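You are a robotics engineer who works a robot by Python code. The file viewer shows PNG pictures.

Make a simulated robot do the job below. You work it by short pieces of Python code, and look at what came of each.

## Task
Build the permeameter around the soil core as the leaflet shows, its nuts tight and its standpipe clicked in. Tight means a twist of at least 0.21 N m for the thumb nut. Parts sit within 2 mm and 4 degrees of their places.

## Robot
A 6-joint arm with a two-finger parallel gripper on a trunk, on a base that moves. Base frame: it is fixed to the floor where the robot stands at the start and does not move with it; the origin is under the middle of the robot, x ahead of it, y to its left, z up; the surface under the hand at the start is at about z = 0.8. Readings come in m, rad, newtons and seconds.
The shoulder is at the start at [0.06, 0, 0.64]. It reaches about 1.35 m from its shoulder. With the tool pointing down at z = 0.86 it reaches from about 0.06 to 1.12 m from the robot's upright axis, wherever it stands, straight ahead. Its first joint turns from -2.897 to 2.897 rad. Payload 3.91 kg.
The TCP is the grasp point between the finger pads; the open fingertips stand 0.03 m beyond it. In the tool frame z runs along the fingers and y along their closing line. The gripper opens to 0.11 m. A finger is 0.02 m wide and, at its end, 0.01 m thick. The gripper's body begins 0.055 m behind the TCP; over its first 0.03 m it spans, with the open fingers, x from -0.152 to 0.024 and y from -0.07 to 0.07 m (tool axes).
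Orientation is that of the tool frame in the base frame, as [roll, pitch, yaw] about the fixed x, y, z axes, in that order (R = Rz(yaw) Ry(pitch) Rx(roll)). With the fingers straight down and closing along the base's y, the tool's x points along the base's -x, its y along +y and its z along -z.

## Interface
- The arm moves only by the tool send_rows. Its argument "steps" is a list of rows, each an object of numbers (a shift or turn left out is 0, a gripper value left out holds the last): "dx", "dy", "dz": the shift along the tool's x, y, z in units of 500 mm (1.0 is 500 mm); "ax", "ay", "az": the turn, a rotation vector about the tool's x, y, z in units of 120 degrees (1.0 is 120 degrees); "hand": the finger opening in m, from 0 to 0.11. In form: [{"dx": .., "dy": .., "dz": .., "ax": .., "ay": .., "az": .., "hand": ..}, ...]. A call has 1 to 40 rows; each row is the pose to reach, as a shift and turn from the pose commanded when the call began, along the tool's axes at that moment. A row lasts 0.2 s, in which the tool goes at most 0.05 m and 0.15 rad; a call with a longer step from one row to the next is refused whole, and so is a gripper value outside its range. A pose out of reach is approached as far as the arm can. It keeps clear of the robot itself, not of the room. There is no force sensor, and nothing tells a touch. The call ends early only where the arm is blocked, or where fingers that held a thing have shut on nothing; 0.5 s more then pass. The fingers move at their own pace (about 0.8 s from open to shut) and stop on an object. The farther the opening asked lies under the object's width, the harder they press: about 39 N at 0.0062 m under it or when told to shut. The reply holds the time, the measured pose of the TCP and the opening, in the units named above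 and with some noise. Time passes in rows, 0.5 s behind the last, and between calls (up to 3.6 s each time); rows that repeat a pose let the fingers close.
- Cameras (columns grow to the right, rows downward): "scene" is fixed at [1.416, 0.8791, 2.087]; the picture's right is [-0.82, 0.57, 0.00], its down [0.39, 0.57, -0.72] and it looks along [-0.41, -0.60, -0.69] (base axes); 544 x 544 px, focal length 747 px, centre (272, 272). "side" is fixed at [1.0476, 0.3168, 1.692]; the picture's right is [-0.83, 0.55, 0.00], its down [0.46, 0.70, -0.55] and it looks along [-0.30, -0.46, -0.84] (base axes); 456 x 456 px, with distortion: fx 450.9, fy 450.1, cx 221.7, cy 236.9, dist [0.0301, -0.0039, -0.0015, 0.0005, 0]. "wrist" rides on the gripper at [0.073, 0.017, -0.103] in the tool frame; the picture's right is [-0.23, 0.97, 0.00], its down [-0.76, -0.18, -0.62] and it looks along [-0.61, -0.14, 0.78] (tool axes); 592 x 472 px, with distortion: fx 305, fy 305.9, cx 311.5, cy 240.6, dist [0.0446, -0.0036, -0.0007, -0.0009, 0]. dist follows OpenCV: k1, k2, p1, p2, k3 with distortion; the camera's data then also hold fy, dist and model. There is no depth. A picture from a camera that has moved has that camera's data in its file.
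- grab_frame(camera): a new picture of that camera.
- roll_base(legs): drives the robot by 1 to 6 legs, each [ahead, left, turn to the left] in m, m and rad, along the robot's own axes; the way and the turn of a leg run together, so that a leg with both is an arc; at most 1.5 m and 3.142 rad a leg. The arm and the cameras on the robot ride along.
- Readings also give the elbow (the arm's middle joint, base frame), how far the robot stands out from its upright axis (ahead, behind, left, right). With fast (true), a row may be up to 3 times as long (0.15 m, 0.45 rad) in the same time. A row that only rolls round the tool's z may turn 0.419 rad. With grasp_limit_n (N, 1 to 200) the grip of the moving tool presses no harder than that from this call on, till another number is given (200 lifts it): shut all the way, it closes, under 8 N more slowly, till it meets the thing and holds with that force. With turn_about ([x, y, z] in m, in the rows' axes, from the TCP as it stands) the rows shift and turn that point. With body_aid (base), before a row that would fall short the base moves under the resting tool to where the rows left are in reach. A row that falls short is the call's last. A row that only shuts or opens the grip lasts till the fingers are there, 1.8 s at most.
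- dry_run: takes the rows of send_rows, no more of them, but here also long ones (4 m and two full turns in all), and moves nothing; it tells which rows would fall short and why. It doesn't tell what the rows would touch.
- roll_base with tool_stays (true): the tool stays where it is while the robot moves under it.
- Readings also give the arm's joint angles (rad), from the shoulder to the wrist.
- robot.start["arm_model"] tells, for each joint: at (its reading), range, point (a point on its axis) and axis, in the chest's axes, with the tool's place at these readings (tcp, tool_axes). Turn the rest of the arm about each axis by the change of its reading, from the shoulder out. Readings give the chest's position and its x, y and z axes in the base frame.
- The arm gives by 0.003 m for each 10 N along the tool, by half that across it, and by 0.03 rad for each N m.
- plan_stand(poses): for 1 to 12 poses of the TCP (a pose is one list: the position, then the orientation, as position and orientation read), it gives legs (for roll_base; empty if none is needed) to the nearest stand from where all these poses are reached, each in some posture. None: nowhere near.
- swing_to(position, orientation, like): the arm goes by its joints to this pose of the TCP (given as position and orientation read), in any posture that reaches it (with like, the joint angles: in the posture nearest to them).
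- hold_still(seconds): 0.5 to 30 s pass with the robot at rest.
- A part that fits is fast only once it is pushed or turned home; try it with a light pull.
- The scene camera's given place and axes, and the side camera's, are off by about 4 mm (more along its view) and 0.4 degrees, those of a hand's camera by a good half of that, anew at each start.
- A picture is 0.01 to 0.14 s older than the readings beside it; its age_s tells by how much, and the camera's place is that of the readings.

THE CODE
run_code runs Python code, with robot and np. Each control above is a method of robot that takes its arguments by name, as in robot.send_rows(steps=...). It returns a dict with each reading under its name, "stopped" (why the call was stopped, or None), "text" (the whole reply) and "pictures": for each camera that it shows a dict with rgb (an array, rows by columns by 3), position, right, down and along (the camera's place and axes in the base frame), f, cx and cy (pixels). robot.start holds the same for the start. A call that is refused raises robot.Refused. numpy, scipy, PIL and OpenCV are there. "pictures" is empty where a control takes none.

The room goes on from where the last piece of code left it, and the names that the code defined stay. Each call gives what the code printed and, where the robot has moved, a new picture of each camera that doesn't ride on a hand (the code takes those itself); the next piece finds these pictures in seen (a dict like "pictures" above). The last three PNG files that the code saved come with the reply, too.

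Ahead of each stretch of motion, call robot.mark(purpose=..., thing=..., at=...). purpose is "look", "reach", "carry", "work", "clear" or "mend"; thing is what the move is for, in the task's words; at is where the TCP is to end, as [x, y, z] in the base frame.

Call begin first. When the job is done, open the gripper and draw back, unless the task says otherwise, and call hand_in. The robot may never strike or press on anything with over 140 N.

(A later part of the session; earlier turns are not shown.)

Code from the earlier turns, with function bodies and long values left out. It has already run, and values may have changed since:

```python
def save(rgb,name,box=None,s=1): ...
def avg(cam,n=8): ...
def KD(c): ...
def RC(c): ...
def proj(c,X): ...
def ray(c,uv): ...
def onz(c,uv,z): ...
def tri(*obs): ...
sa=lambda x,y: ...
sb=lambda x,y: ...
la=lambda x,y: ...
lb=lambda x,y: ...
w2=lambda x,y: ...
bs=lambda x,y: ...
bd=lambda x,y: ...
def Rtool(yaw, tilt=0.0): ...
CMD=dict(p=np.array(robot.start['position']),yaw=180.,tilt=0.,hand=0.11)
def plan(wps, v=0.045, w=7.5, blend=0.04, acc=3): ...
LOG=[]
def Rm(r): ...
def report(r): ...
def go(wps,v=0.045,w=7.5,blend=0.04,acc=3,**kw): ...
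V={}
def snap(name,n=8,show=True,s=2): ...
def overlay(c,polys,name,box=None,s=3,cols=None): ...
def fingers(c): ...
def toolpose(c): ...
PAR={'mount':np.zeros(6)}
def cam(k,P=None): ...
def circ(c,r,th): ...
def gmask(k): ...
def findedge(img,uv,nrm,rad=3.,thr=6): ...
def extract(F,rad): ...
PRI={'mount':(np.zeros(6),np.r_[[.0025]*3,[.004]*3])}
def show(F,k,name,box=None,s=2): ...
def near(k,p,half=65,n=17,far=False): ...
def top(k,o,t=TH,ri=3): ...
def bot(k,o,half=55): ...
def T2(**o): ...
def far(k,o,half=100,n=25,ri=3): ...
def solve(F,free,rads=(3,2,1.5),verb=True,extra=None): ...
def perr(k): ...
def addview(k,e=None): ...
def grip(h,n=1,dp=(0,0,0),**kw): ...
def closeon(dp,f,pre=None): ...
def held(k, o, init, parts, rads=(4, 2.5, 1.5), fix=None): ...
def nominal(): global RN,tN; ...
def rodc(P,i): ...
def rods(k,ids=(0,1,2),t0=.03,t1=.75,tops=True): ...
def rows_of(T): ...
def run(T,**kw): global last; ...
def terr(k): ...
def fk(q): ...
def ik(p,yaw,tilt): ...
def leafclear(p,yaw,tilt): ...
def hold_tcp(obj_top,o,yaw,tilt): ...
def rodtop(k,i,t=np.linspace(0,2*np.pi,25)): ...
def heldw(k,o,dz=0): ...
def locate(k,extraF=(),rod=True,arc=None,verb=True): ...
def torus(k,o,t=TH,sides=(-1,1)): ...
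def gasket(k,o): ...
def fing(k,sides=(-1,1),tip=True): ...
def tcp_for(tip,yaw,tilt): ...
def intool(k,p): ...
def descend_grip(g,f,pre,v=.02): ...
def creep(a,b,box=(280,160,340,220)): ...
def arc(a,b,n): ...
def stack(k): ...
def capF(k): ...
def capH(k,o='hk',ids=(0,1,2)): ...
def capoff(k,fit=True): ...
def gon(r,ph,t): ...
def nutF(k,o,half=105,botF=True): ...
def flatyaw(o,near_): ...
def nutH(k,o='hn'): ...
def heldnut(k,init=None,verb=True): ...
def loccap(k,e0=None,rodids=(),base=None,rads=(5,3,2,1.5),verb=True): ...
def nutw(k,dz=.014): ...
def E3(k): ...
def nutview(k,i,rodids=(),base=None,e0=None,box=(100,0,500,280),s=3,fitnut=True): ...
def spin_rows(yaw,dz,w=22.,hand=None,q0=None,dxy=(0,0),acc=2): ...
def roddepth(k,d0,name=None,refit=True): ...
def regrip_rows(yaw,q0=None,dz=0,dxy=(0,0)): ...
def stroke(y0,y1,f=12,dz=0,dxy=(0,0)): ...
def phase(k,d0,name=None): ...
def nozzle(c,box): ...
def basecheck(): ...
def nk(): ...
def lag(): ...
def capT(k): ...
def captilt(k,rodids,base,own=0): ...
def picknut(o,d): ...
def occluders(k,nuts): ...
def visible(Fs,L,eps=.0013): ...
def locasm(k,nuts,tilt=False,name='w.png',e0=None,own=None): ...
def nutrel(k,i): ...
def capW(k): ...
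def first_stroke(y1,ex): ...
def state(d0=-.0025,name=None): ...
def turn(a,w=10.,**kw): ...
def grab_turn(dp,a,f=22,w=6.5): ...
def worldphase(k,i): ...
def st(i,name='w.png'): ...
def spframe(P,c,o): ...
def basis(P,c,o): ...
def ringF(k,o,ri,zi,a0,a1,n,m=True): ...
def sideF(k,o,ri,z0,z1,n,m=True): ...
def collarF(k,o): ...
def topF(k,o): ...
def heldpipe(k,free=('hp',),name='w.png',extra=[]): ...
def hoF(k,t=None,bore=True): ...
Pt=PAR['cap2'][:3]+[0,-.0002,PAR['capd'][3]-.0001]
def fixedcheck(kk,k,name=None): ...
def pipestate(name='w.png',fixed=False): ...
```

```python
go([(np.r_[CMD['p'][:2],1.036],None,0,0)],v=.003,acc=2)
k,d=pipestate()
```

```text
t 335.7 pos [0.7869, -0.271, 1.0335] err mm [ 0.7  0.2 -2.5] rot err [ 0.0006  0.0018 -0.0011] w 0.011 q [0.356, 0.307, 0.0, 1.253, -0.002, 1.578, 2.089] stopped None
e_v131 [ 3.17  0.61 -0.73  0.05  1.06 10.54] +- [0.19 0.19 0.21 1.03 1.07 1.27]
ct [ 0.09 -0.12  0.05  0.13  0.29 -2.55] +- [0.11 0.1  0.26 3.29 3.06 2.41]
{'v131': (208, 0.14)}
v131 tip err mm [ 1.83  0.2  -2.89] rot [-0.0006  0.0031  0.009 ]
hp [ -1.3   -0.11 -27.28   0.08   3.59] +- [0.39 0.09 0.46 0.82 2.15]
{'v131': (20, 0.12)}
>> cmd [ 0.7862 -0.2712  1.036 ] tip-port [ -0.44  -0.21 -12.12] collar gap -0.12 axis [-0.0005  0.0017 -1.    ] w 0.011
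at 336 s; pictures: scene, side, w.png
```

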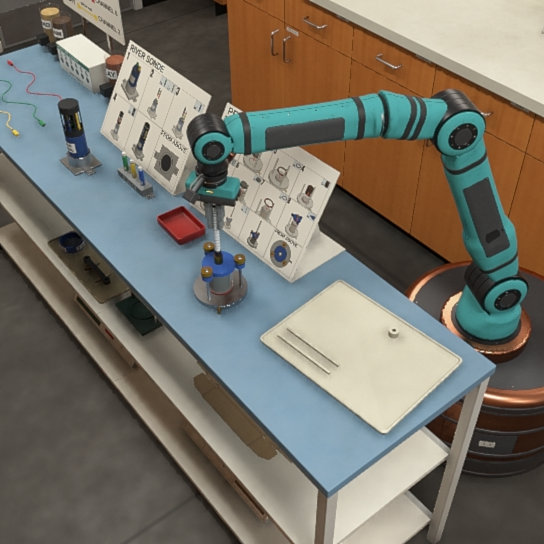

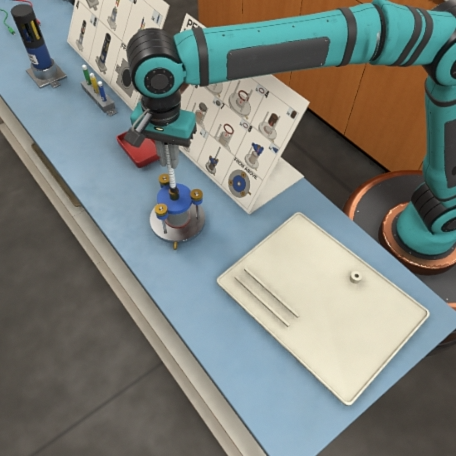

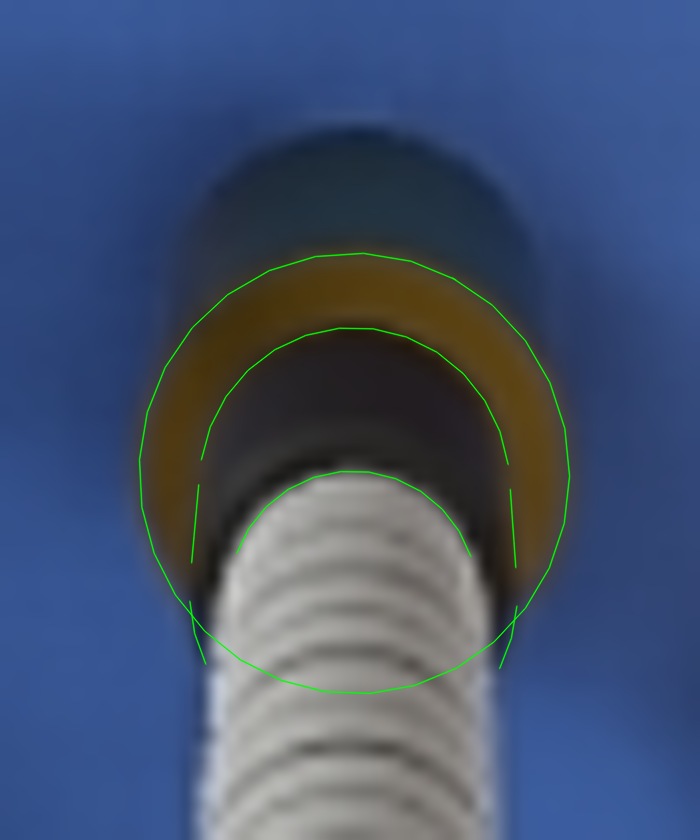

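```python
for i in range(1,len(LOG)):
    dz=LOG[i][0]['p'][2]-LOG[i-1][0]['p'][2]; dxy_=np.linalg.norm((LOG[i][0]['p']-LOG[i-1][0]['p'])[:2])
    if dz>.0015 and dxy_<.02: print(i,round(dz,4),LOG[i][0]['p'].round(3),LOG[i][0]['hand'],'z err',round((LOG[i][1]['position'][2]-LOG[i][0]['p'][2])*1e3,1))
e=np.array([(l[1]['position'][2]-l[0]['p'][2])*1e3 for l in LOG[:-4]]); print(np.percentile(e,[0,2,10,50,90]).round(2))
```

```text
8 0.036 [ 0.777 -0.167  0.866] 0.0 z err 0.2
22 0.065 [0.602 0.072 0.925] 0.0 z err -1.6
39 0.012 [ 0.787 -0.271  0.92 ] 0.064 z err -0.5
132 0.05 [0.541 0.084 0.988] 0.0 z err -1.5
138 0.0113 [ 0.786 -0.271  1.036] 0.0 z err -2.5
[-2.32 -1.57 -1.19 -0.06  1.25]
at 336 s; pictures: none, as the robot has not moved
```

```python
go([(CMD['p']+[0,0,.0015],None,0,0)],v=.003,acc=1)
k,d=pipestate(None)
```

```text
t 336.3 pos [0.7871, -0.2697, 1.0382] err mm [0.9 1.5 0.7] rot err [ 0.0013  0.0024 -0.0011] w 0.011 q [0.356, 0.309, 0.0, 1.244, 0.0, 1.588, 2.089] stopped None
e_v132 [ 3.21 -0.54 -0.33 -1.53 -0.45 11.29] +- [0.2  0.2  0.22 1.05 1.07 1.31]
ct [ 0.08 -0.17 -0.01  0.28  0.74 -2.94] +- [0.11 0.1  0.25 3.3  3.04 2.48]
{'v132': (210, 0.12)}
v132 tip err mm [ 2.32  0.27 -0.4 ] rot [0.0009 0.0045 0.0092]
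hp [ -1.35  -0.1  -27.21   0.12   3.75] +- [0.37 0.08 0.44 0.81 2.05]
{'v132': (22, 0.1)}
>> cmd [ 0.7862 -0.2712  1.0375] tip-port [-0.11 -0.   -8.2 ] collar gap 3.8 axis [-0.0018  0.0034 -1.    ] w 0.011
at 336 s; pictures: scene, side
```

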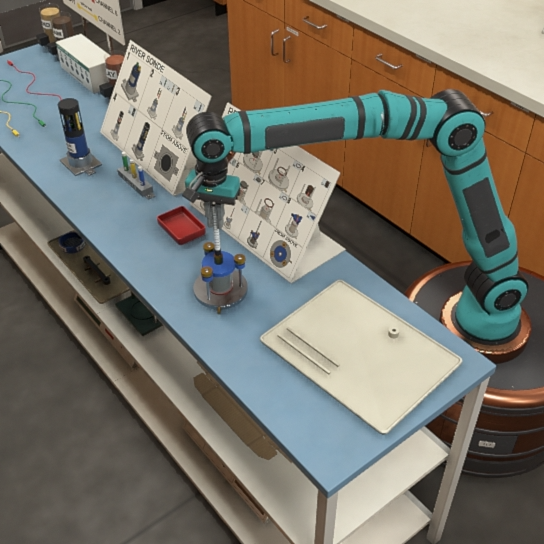

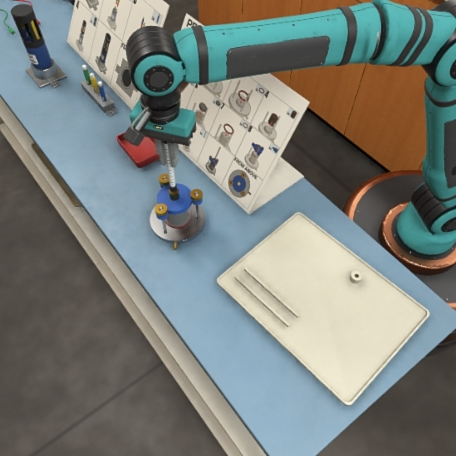

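```python
robot.mark(purpose='mend',thing='standpipe',at=[.7862,-.2712,1.054])
go([(np.r_[CMD['p'][:2],1.054],None,0,0)],v=.005,acc=2)
k,d=pipestate()
```

```text
t 337.6 pos [0.787, -0.2697, 1.0536] err mm [ 0.8  1.5 -0.4] rot err [ 0.0074 -0.0017 -0.0021] w 0.011 q [0.358, 0.312, 0.0, 1.21, 0.005, 1.616, 2.087] stopped None
e_v133 [ 2.63 -0.21  0.33  1.73  2.72 12.05] +- [0.24 0.24 0.25 1.16 1.15 1.42]
ct [ 0.06 -0.08 -0.04  0.37  0.9  -2.69] +- [0.11 0.11 0.26 3.27 3.13 2.63]
{'v133': (226, 0.15)}
v133 tip err mm [ 2.51  0.12 -0.4 ] rot [ 0.0039 -0.0021  0.0089]
hp [ -1.35  -0.1  -27.2    0.18   3.8 ] +- [0.39 0.09 0.47 0.82 2.14]
{'v133': (20, 0.11)}
>> cmd [ 0.7862 -0.2712  1.054 ] tip-port [0.74 0.15 8.3 ] collar gap 20.29 axis [ 0.0049  0.0065 -1.    ] w 0.011
at 338 s; pictures: scene, side, w.png
```

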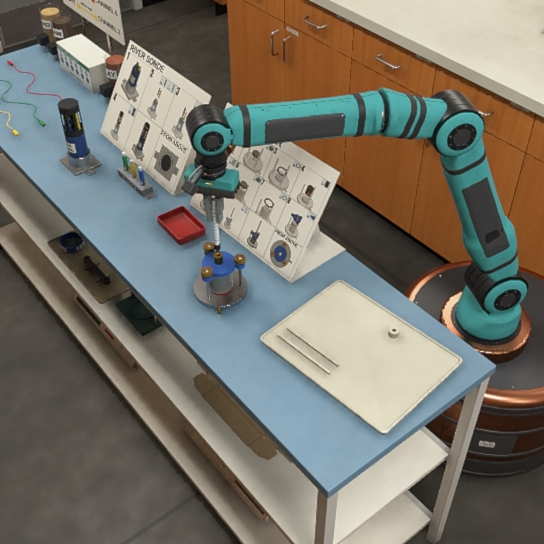

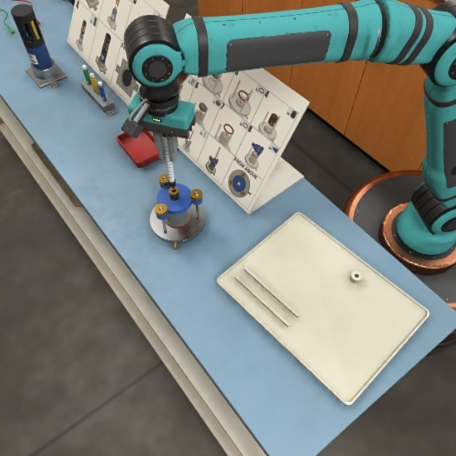

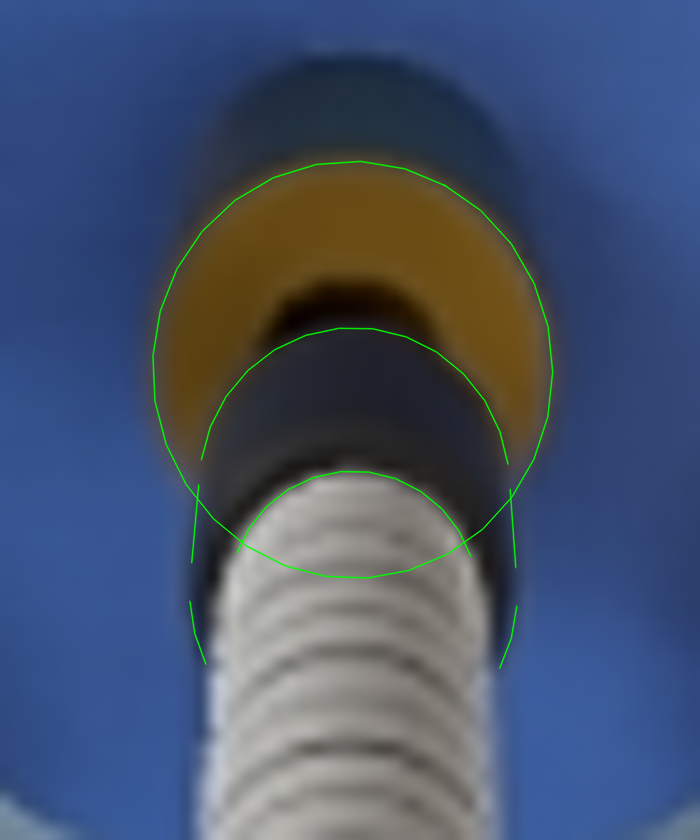

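```python
robot.mark(purpose='work',thing='standpipe',at=[.7857,-.2713,1.0333])
go([([.7857,-.2713,1.0468],None,0,0)],v=.003,acc=1)
k,d=pipestate(None); off=d[:2]-[-.0003,-.0001]; print(off)
assert np.linalg.norm(off)<.001
go([(np.r_[CMD['p'][:2]-off*.8,1.0445],None,0,0),(np.r_[CMD['p'][:2]-off*.8,1.025],None,0,0)],v=.0025,acc=1,blend=.001)
k,d=pipestate()
```

```text
t 338.6 pos [0.786, -0.2709, 1.0467] err mm [ 0.3  0.4 -0.1] rot err [ 0.0058 -0.0029 -0.0021] w 0.011 q [0.358, 0.307, 0.0, 1.229, 0.005, 1.6, 2.087] stopped None
e_v134 [ 2.52 -1.24 -1.4   1.32  1.21 10.92] +- [0.22 0.21 0.23 1.07 1.1  1.36]
ct [ 0.11 -0.09  0.04  0.74  0.11 -1.12] +- [0.11 0.1  0.26 3.2  3.15 2.54]
{'v134': (224, 0.13)}
v134 tip err mm [ 1.95  0.26 -0.11] rot [ 0.0047 -0.0027  0.0094]
hp [ -1.41  -0.09 -27.14   0.26   4.08] +- [0.4  0.09 0.46 0.82 2.16]
{'v134': (20, 0.13)}
>> cmd [ 0.7857 -0.2713  1.0468] tip-port [-0.24  0.24  1.33] collar gap 13.33 axis [ 0.0056  0.0075 -1.    ] w 0.011
[0.0001 0.0003]
t 340.5 pos [0.786, -0.2709, 1.033] err mm [0.3 0.7 8. ] rot err [-0.0013 -0.0024 -0.0031] w 0.011 q [0.356, 0.307, 0.0, 1.257, 0.0, 1.574, 2.089] stopped None
e_v135 [ 2.87 -0.45 -0.25  0.82  1.66 11.11] +- [0.19 0.19 0.22 1.04 1.05 1.22]
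ct [ 0.09 -0.16 -0.02 -0.06  0.43 -1.8 ] +- [0.11 0.1  0.26 3.32 3.15 2.49]
{'v135': (211, 0.13)}
v135 tip err mm [1.96 0.64 7.89] rot [-0.001  -0.0011  0.0093]
hp [ -1.44  -0.09 -27.08   0.3    3.99] +- [0.38 0.08 0.45 0.82 2.06]
{'v135': (22, 0.1)}
>> cmd [ 0.7857 -0.2716  1.025 ] tip-port [ -0.47  -0.24 -12.54] collar gap -0.54 axis [ 0.0039  0.0018 -1.    ] w 0.011
at 341 s; pictures: scene, side, w.png
```

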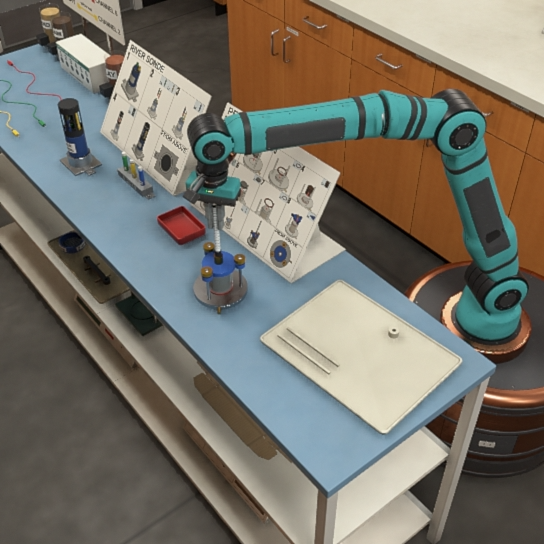

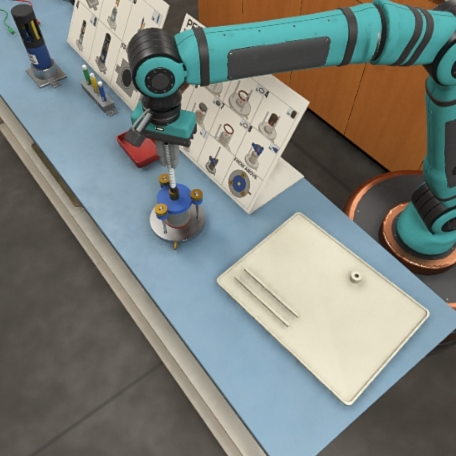

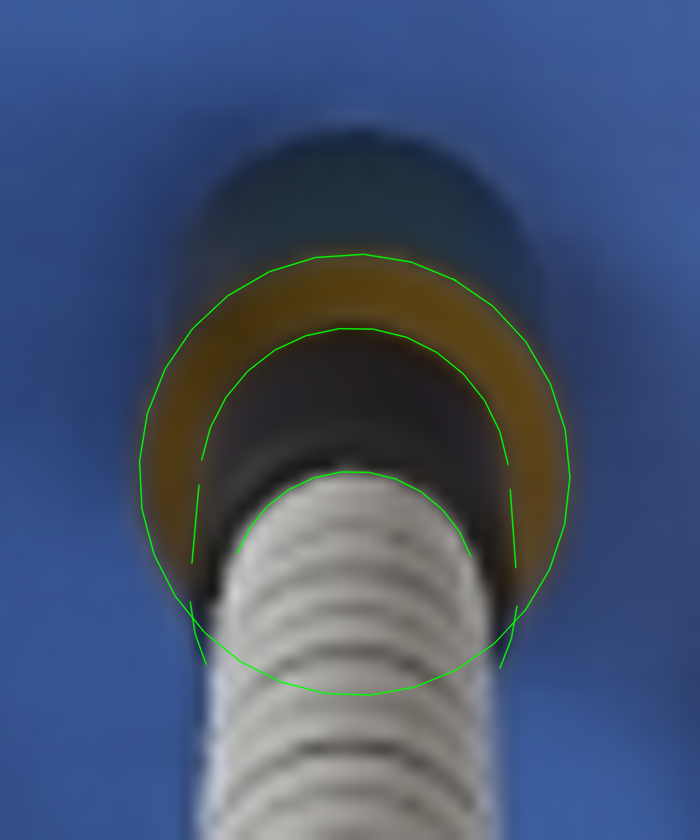

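```python
go([(np.r_[CMD['p'][:2],1.0351],None,0,0)],v=.003,acc=3)
k,d=pipestate(None)
```

```text
t 341.8 pos [0.7863, -0.2709, 1.033] err mm [ 0.6  0.7 -2.1] rot err [-0.0011  0.0004 -0.0031] w 0.011 q [0.356, 0.305, 0.0, 1.255, -0.002, 1.576, 2.089] stopped None
e_v136 [ 3.28 -0.69  0.76  0.2   0.3  11.03] +- [0.18 0.19 0.22 1.03 1.03 1.24]
ct [ 0.11 -0.15 -0.   -0.17  0.58 -2.09] +- [0.11 0.1  0.26 3.29 3.11 2.52]
{'v136': (208, 0.13)}
v136 tip err mm [ 2.26  0.67 -2.04] rot [-0.0011  0.0016  0.0089]
hp [ -1.43  -0.1  -27.09   0.39   3.89] +- [0.37 0.08 0.44 0.82 2.05]
{'v136': (22, 0.11)}
>> cmd [ 0.7857 -0.2716  1.0351] tip-port [ -0.46  -0.22 -12.35] collar gap -0.35 axis [ 0.0011  0.0017 -1.    ] w 0.011
at 342 s; pictures: scene, side
```

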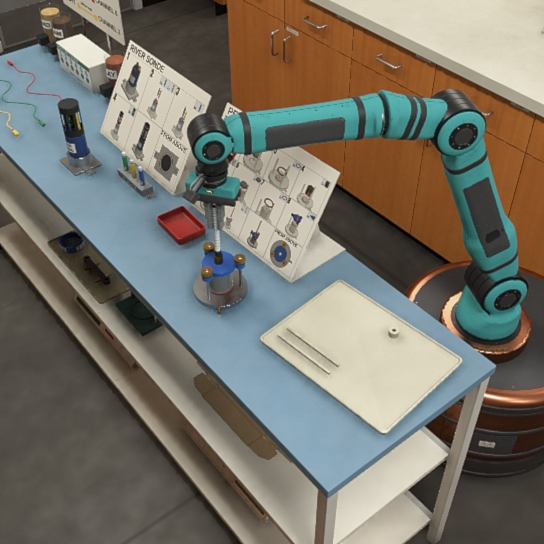

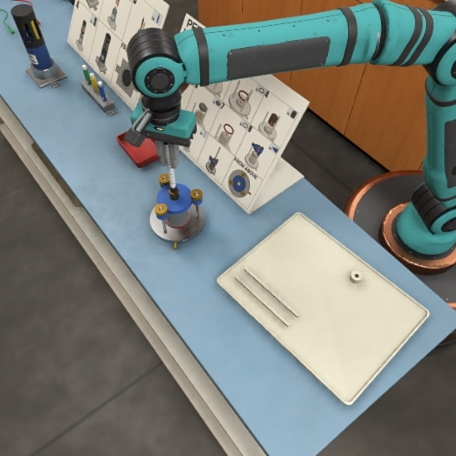

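```python
pe=np.array([.76,-.13,1.17]); robot.mark(purpose='clear',thing='standpipe',at=pe.tolist())
q=np.r_[CMD['p'][:2],1.033,40,0,0.]; q2=q.copy(); q2[5]=.045
run(np.array([q,q2]))
k=nk(); kR=k; save(V[k]['rgb'],'a.png',(200,40,420,290),4)
go([(np.r_[CMD['p'][:2],1.15],None,0,.06),(pe,None,0,.08)],v=.035,blend=.03,acc=3)
k=nk(); kF=k; save(V[k]['rgb'],'w.png',(0,0,592,320),2.5)
V['D7']=avg('side',8); V['S7']=avg('scene',8); save(V['S7']['rgb'],'b.png',(170,180,270,325),7)
```

```text
t 342.6 pos [0.7875, -0.27, 1.0324] err mm [ 1.8  1.6 -0.6] rot err [ 0.0007  0.0032 -0.0001] w 0.045 q [0.356, 0.307, 0.0, 1.257, 0.0, 1.576, 2.089] stopped None
t 345.2 pos [0.7596, -0.1275, 1.1706] err mm [-0.4  2.5  0.6] rot err [-0.0016 -0.0052 -0.0041] w 0.0799 q [0.182, 0.236, 0.0, 1.096, 0.0, 1.799, 2.267] stopped None
at 345 s; pictures: scene, side, a.png, w.png, b.png
```

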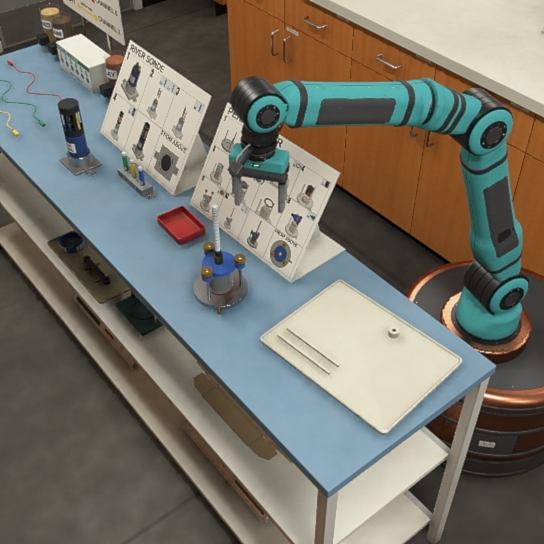

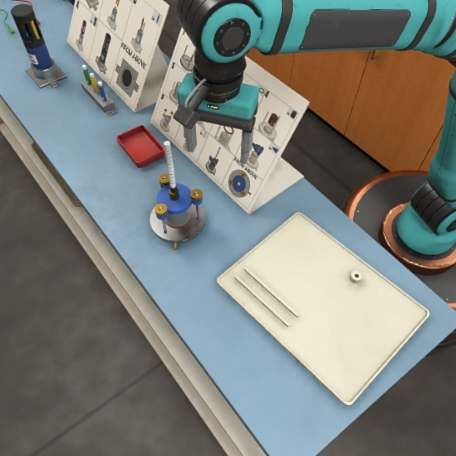

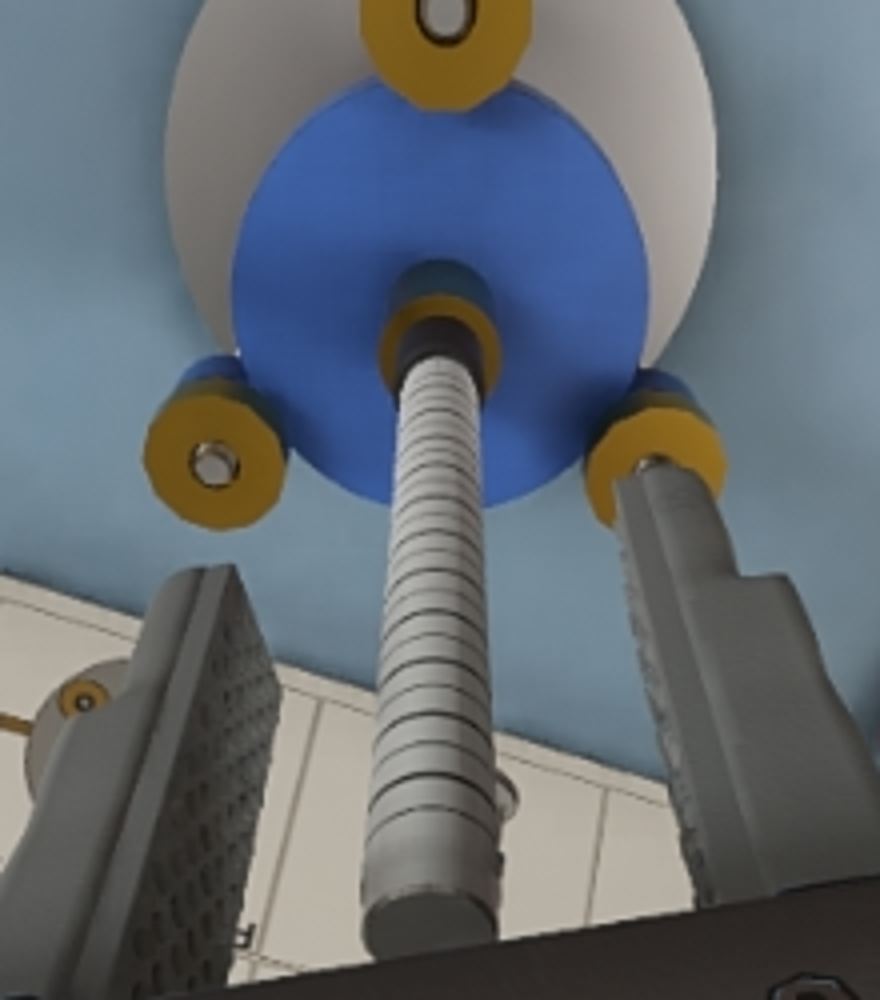

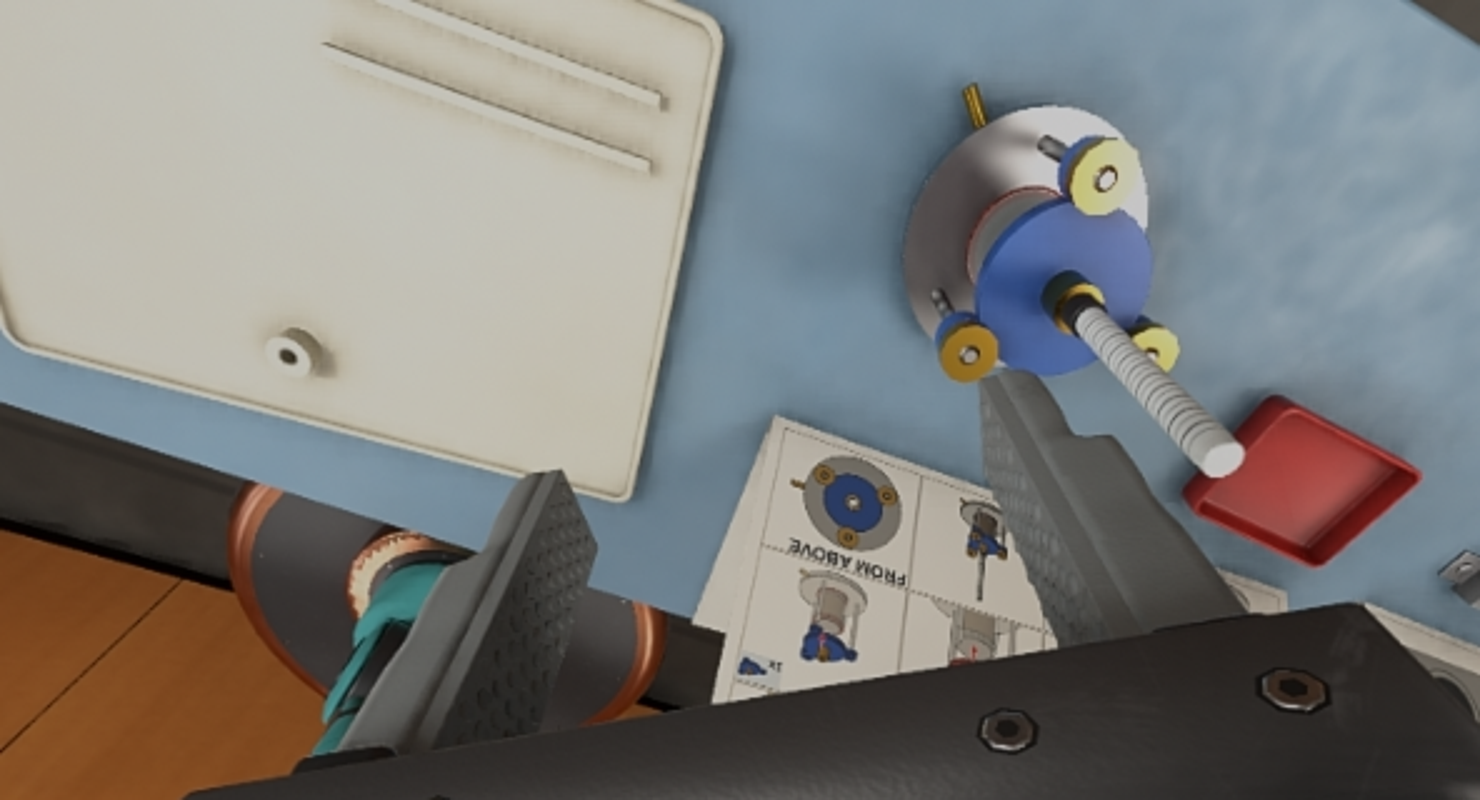

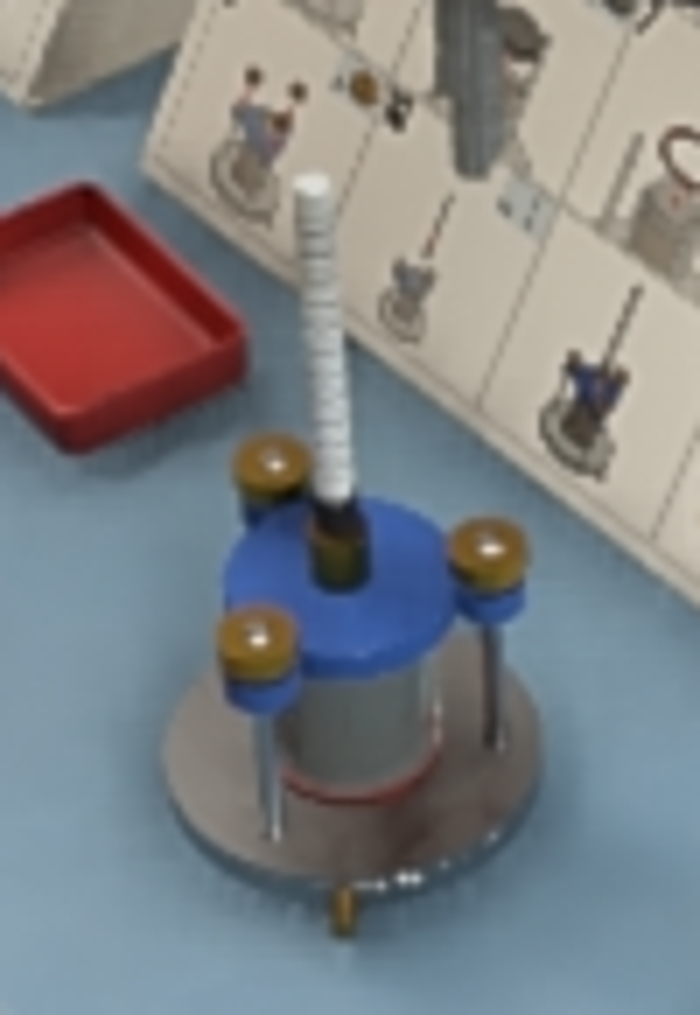

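```python
for kk in(kR,kF):
    c=V[kk]; locasm(kk,[0,1,2],True,None,np.r_[(c['cmd']['p']+[.0015,0,-.0005]+c['tcp']+[.001,-.001,0])/2-toolpose(c)[0],0,0,.009])
for i in range(3): worldphase('v126',i); worldphase('v136',i)
PAR['sp']=np.r_[Pt+[0,0,PAR['sd'][3]],0,0]; PRI['sp']=(PAR['sp'].copy(),np.array([.003,.003,.003,.02,.02]))
Fz=[ringF(kR,'sp',0,None,-70,70,12,False),ringF(kR,'sp',0,2,-70,70,12,False),ringF(kF,'sp',0,None,90,270,14,False),ringF(kF,'sp',0,2,-70,70,8,False)]+sideF(kF,'sp',0,.02,.12,12,False)
solve(Fz,['sp'],(3,2,1.5)); p,a=spframe(PAR,None,'sp'); print('collar-port mm',((p+a*PAR['sd'][3]-Pt)*1e3).round(2),'lean deg',np.degrees(np.arccos(-a[2])).round(2))
print(PAR['tube2'],PAR['r1'],PAR['ring1'],PAR['base'])
A=np.clip(V['S1']['rgb'],0,255); B=np.clip(V['S7']['rgb'],0,255); Dd=np.clip(np.abs(A-B)*3,0,255)
save(np.concatenate([A,B,Dd],1),'a.png',None,1.1)
save(np.concatenate([V['v106']['rgb'][70:200,190:350],V['v119']['rgb'][70:200,190:350]],1),'b.png',None,4.5)
save(A,'c.png',(250,260,480,440),5)
```

```text
e_v137 [ 3.28 -0.63  0.77 -0.29  0.53 11.2 ] +- [0.23 0.23 0.28 1.18 1.18 1.88]
ct [ 0.07 -0.13  0.07 -0.45  2.85 -5.46] +- [0.15 0.12 0.46 4.93 4.66 3.33]
{'v137': (193, 0.14)}
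v137 tip err mm [ 2.53  0.58 -0.43] rot [-0.001   0.0021  0.0093]
e_v138 [ 2.32 -1.11  0.29  0.76  1.44 10.97] +- [0.53 0.6  0.52 1.76 1.45 1.81]
ct [-0.17 -0.54 -0.4   3.13  5.32 -9.77] +- [0.14 0.3  0.7  7.48 6.17 3.79]
{'v138': (277, 0.18)}
v138 tip err mm [0.01 0.65 1.58] rot [-0.0017 -0.004   0.0057]
v126 nut 0 phase 8.7 res 0.13 48 [ 0.24  0.22 -2.42]
v136 nut 0 phase 8.7 res 0.12 47 [ 0.13  0.1  -2.41]
v126 nut 1 phase 22.0 res 0.09 48 [-0.17  0.08 -2.47]
v136 nut 1 phase 21.9 res 0.11 48 [ 0.04  0.08 -2.48]
v126 nut 2 phase 26.4 res 0.15 48 [ 0.21 -0.19 -2.26]
v136 nut 2 phase 25.2 res 0.17 48 [ 0.18  0.01 -2.12]
sp [ 787.84 -270.95 1060.7    -3.4     5.77] +- [0.14 0.14 0.21 1.49 1.3 ]
{'v137': (21, 0.1), 'v138': (43, 0.26)}
collar-port mm [-0.49 -0.23  0.2 ] lean deg 0.38
[ 0.7879 -0.2699  0.8759  0.03    0.06    0.026 ] [ 0.7887 -0.2713  0.8158  0.0311  0.003 ] [ 0.7382 -0.0302  0.8131  0.0311  0.003   0.0257] [ 0.7879 -0.2707  0.8128  0.0661  0.1274  0.0039  0.0964  0.026 ]
at 345 s; pictures: a.png, b.png, c.png
```

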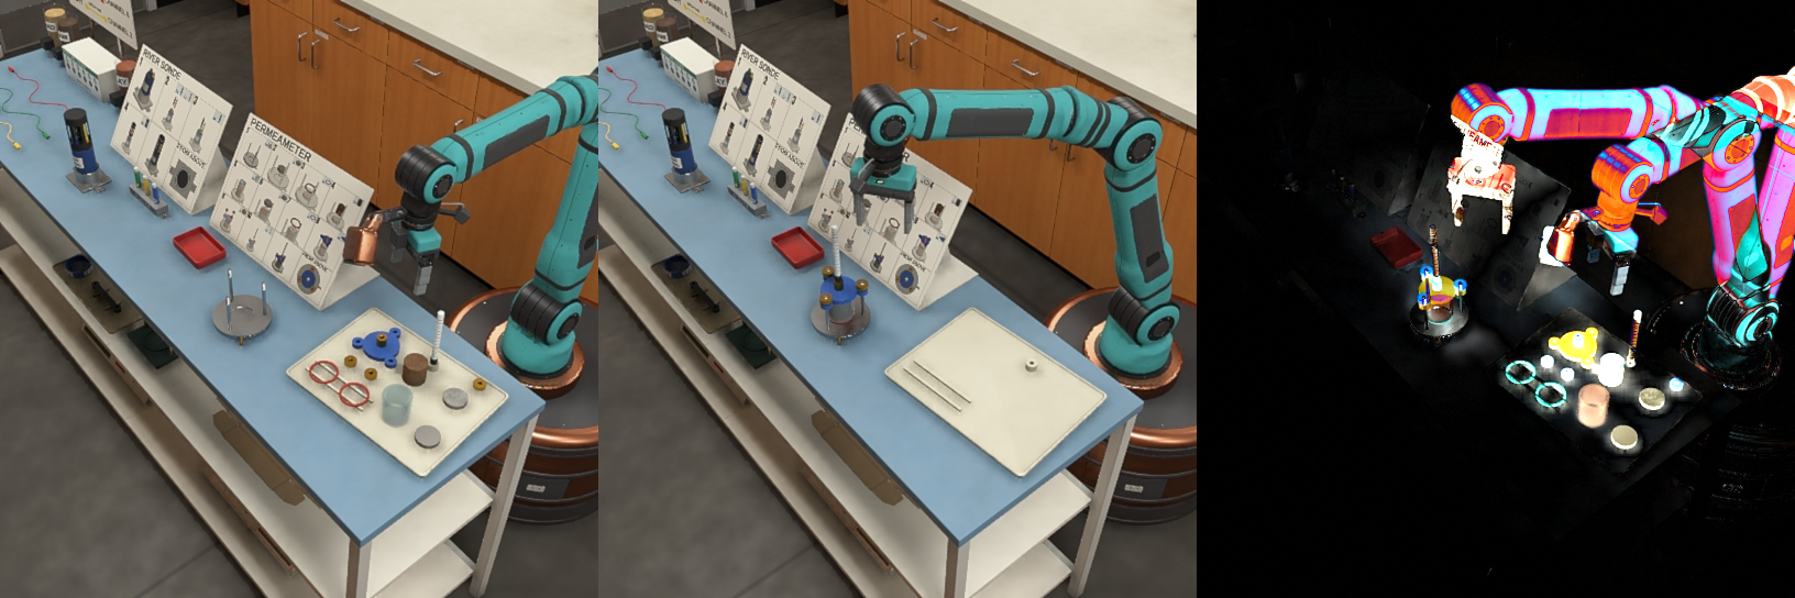

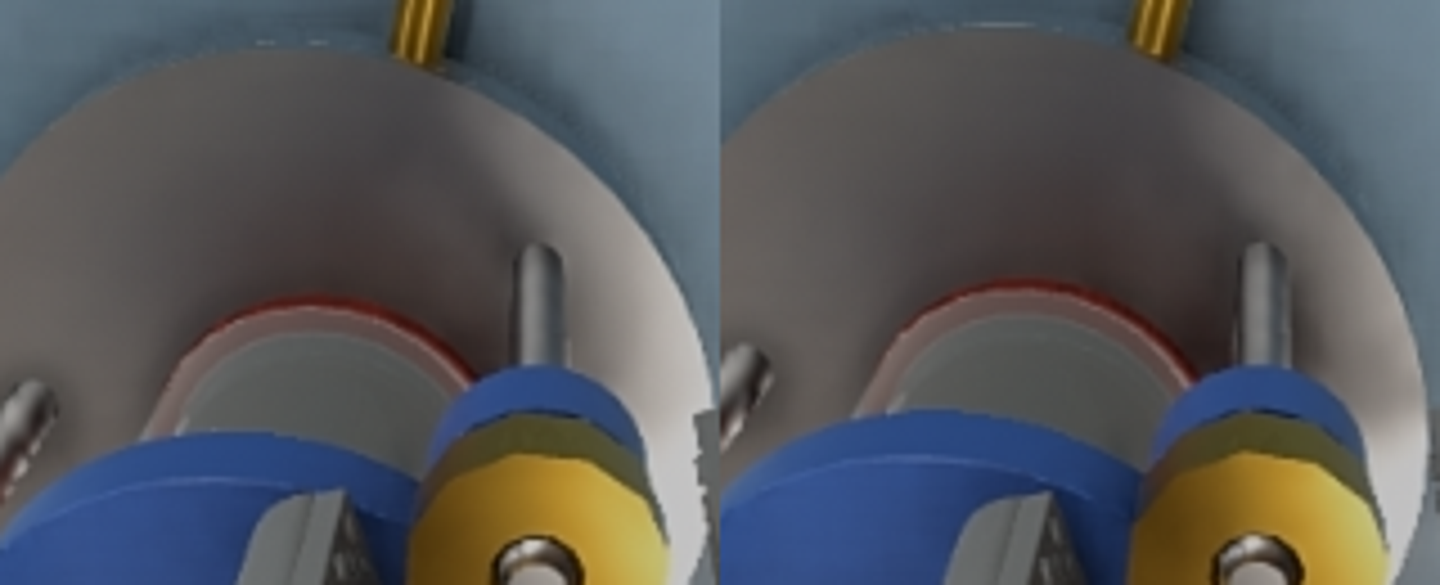

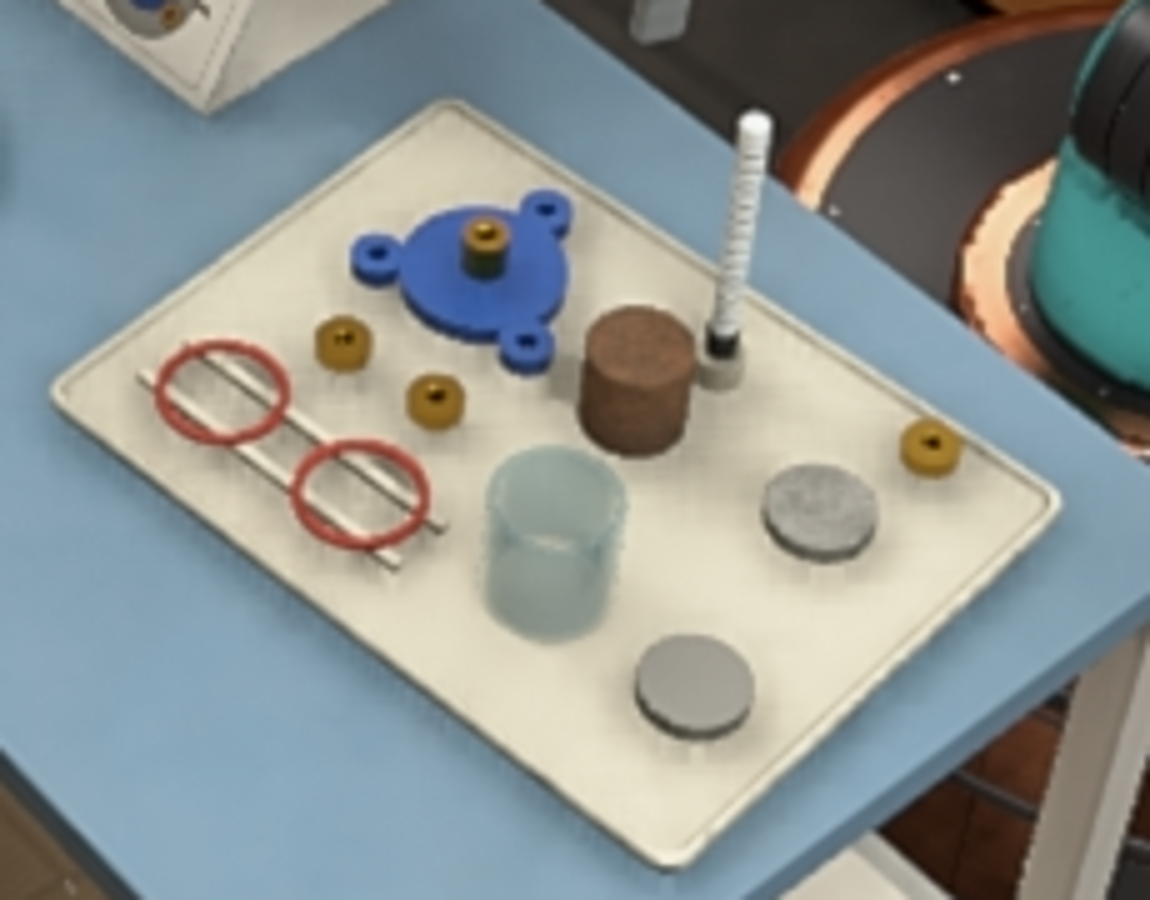

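Request:
hand_in()

```text
Handed in.
```

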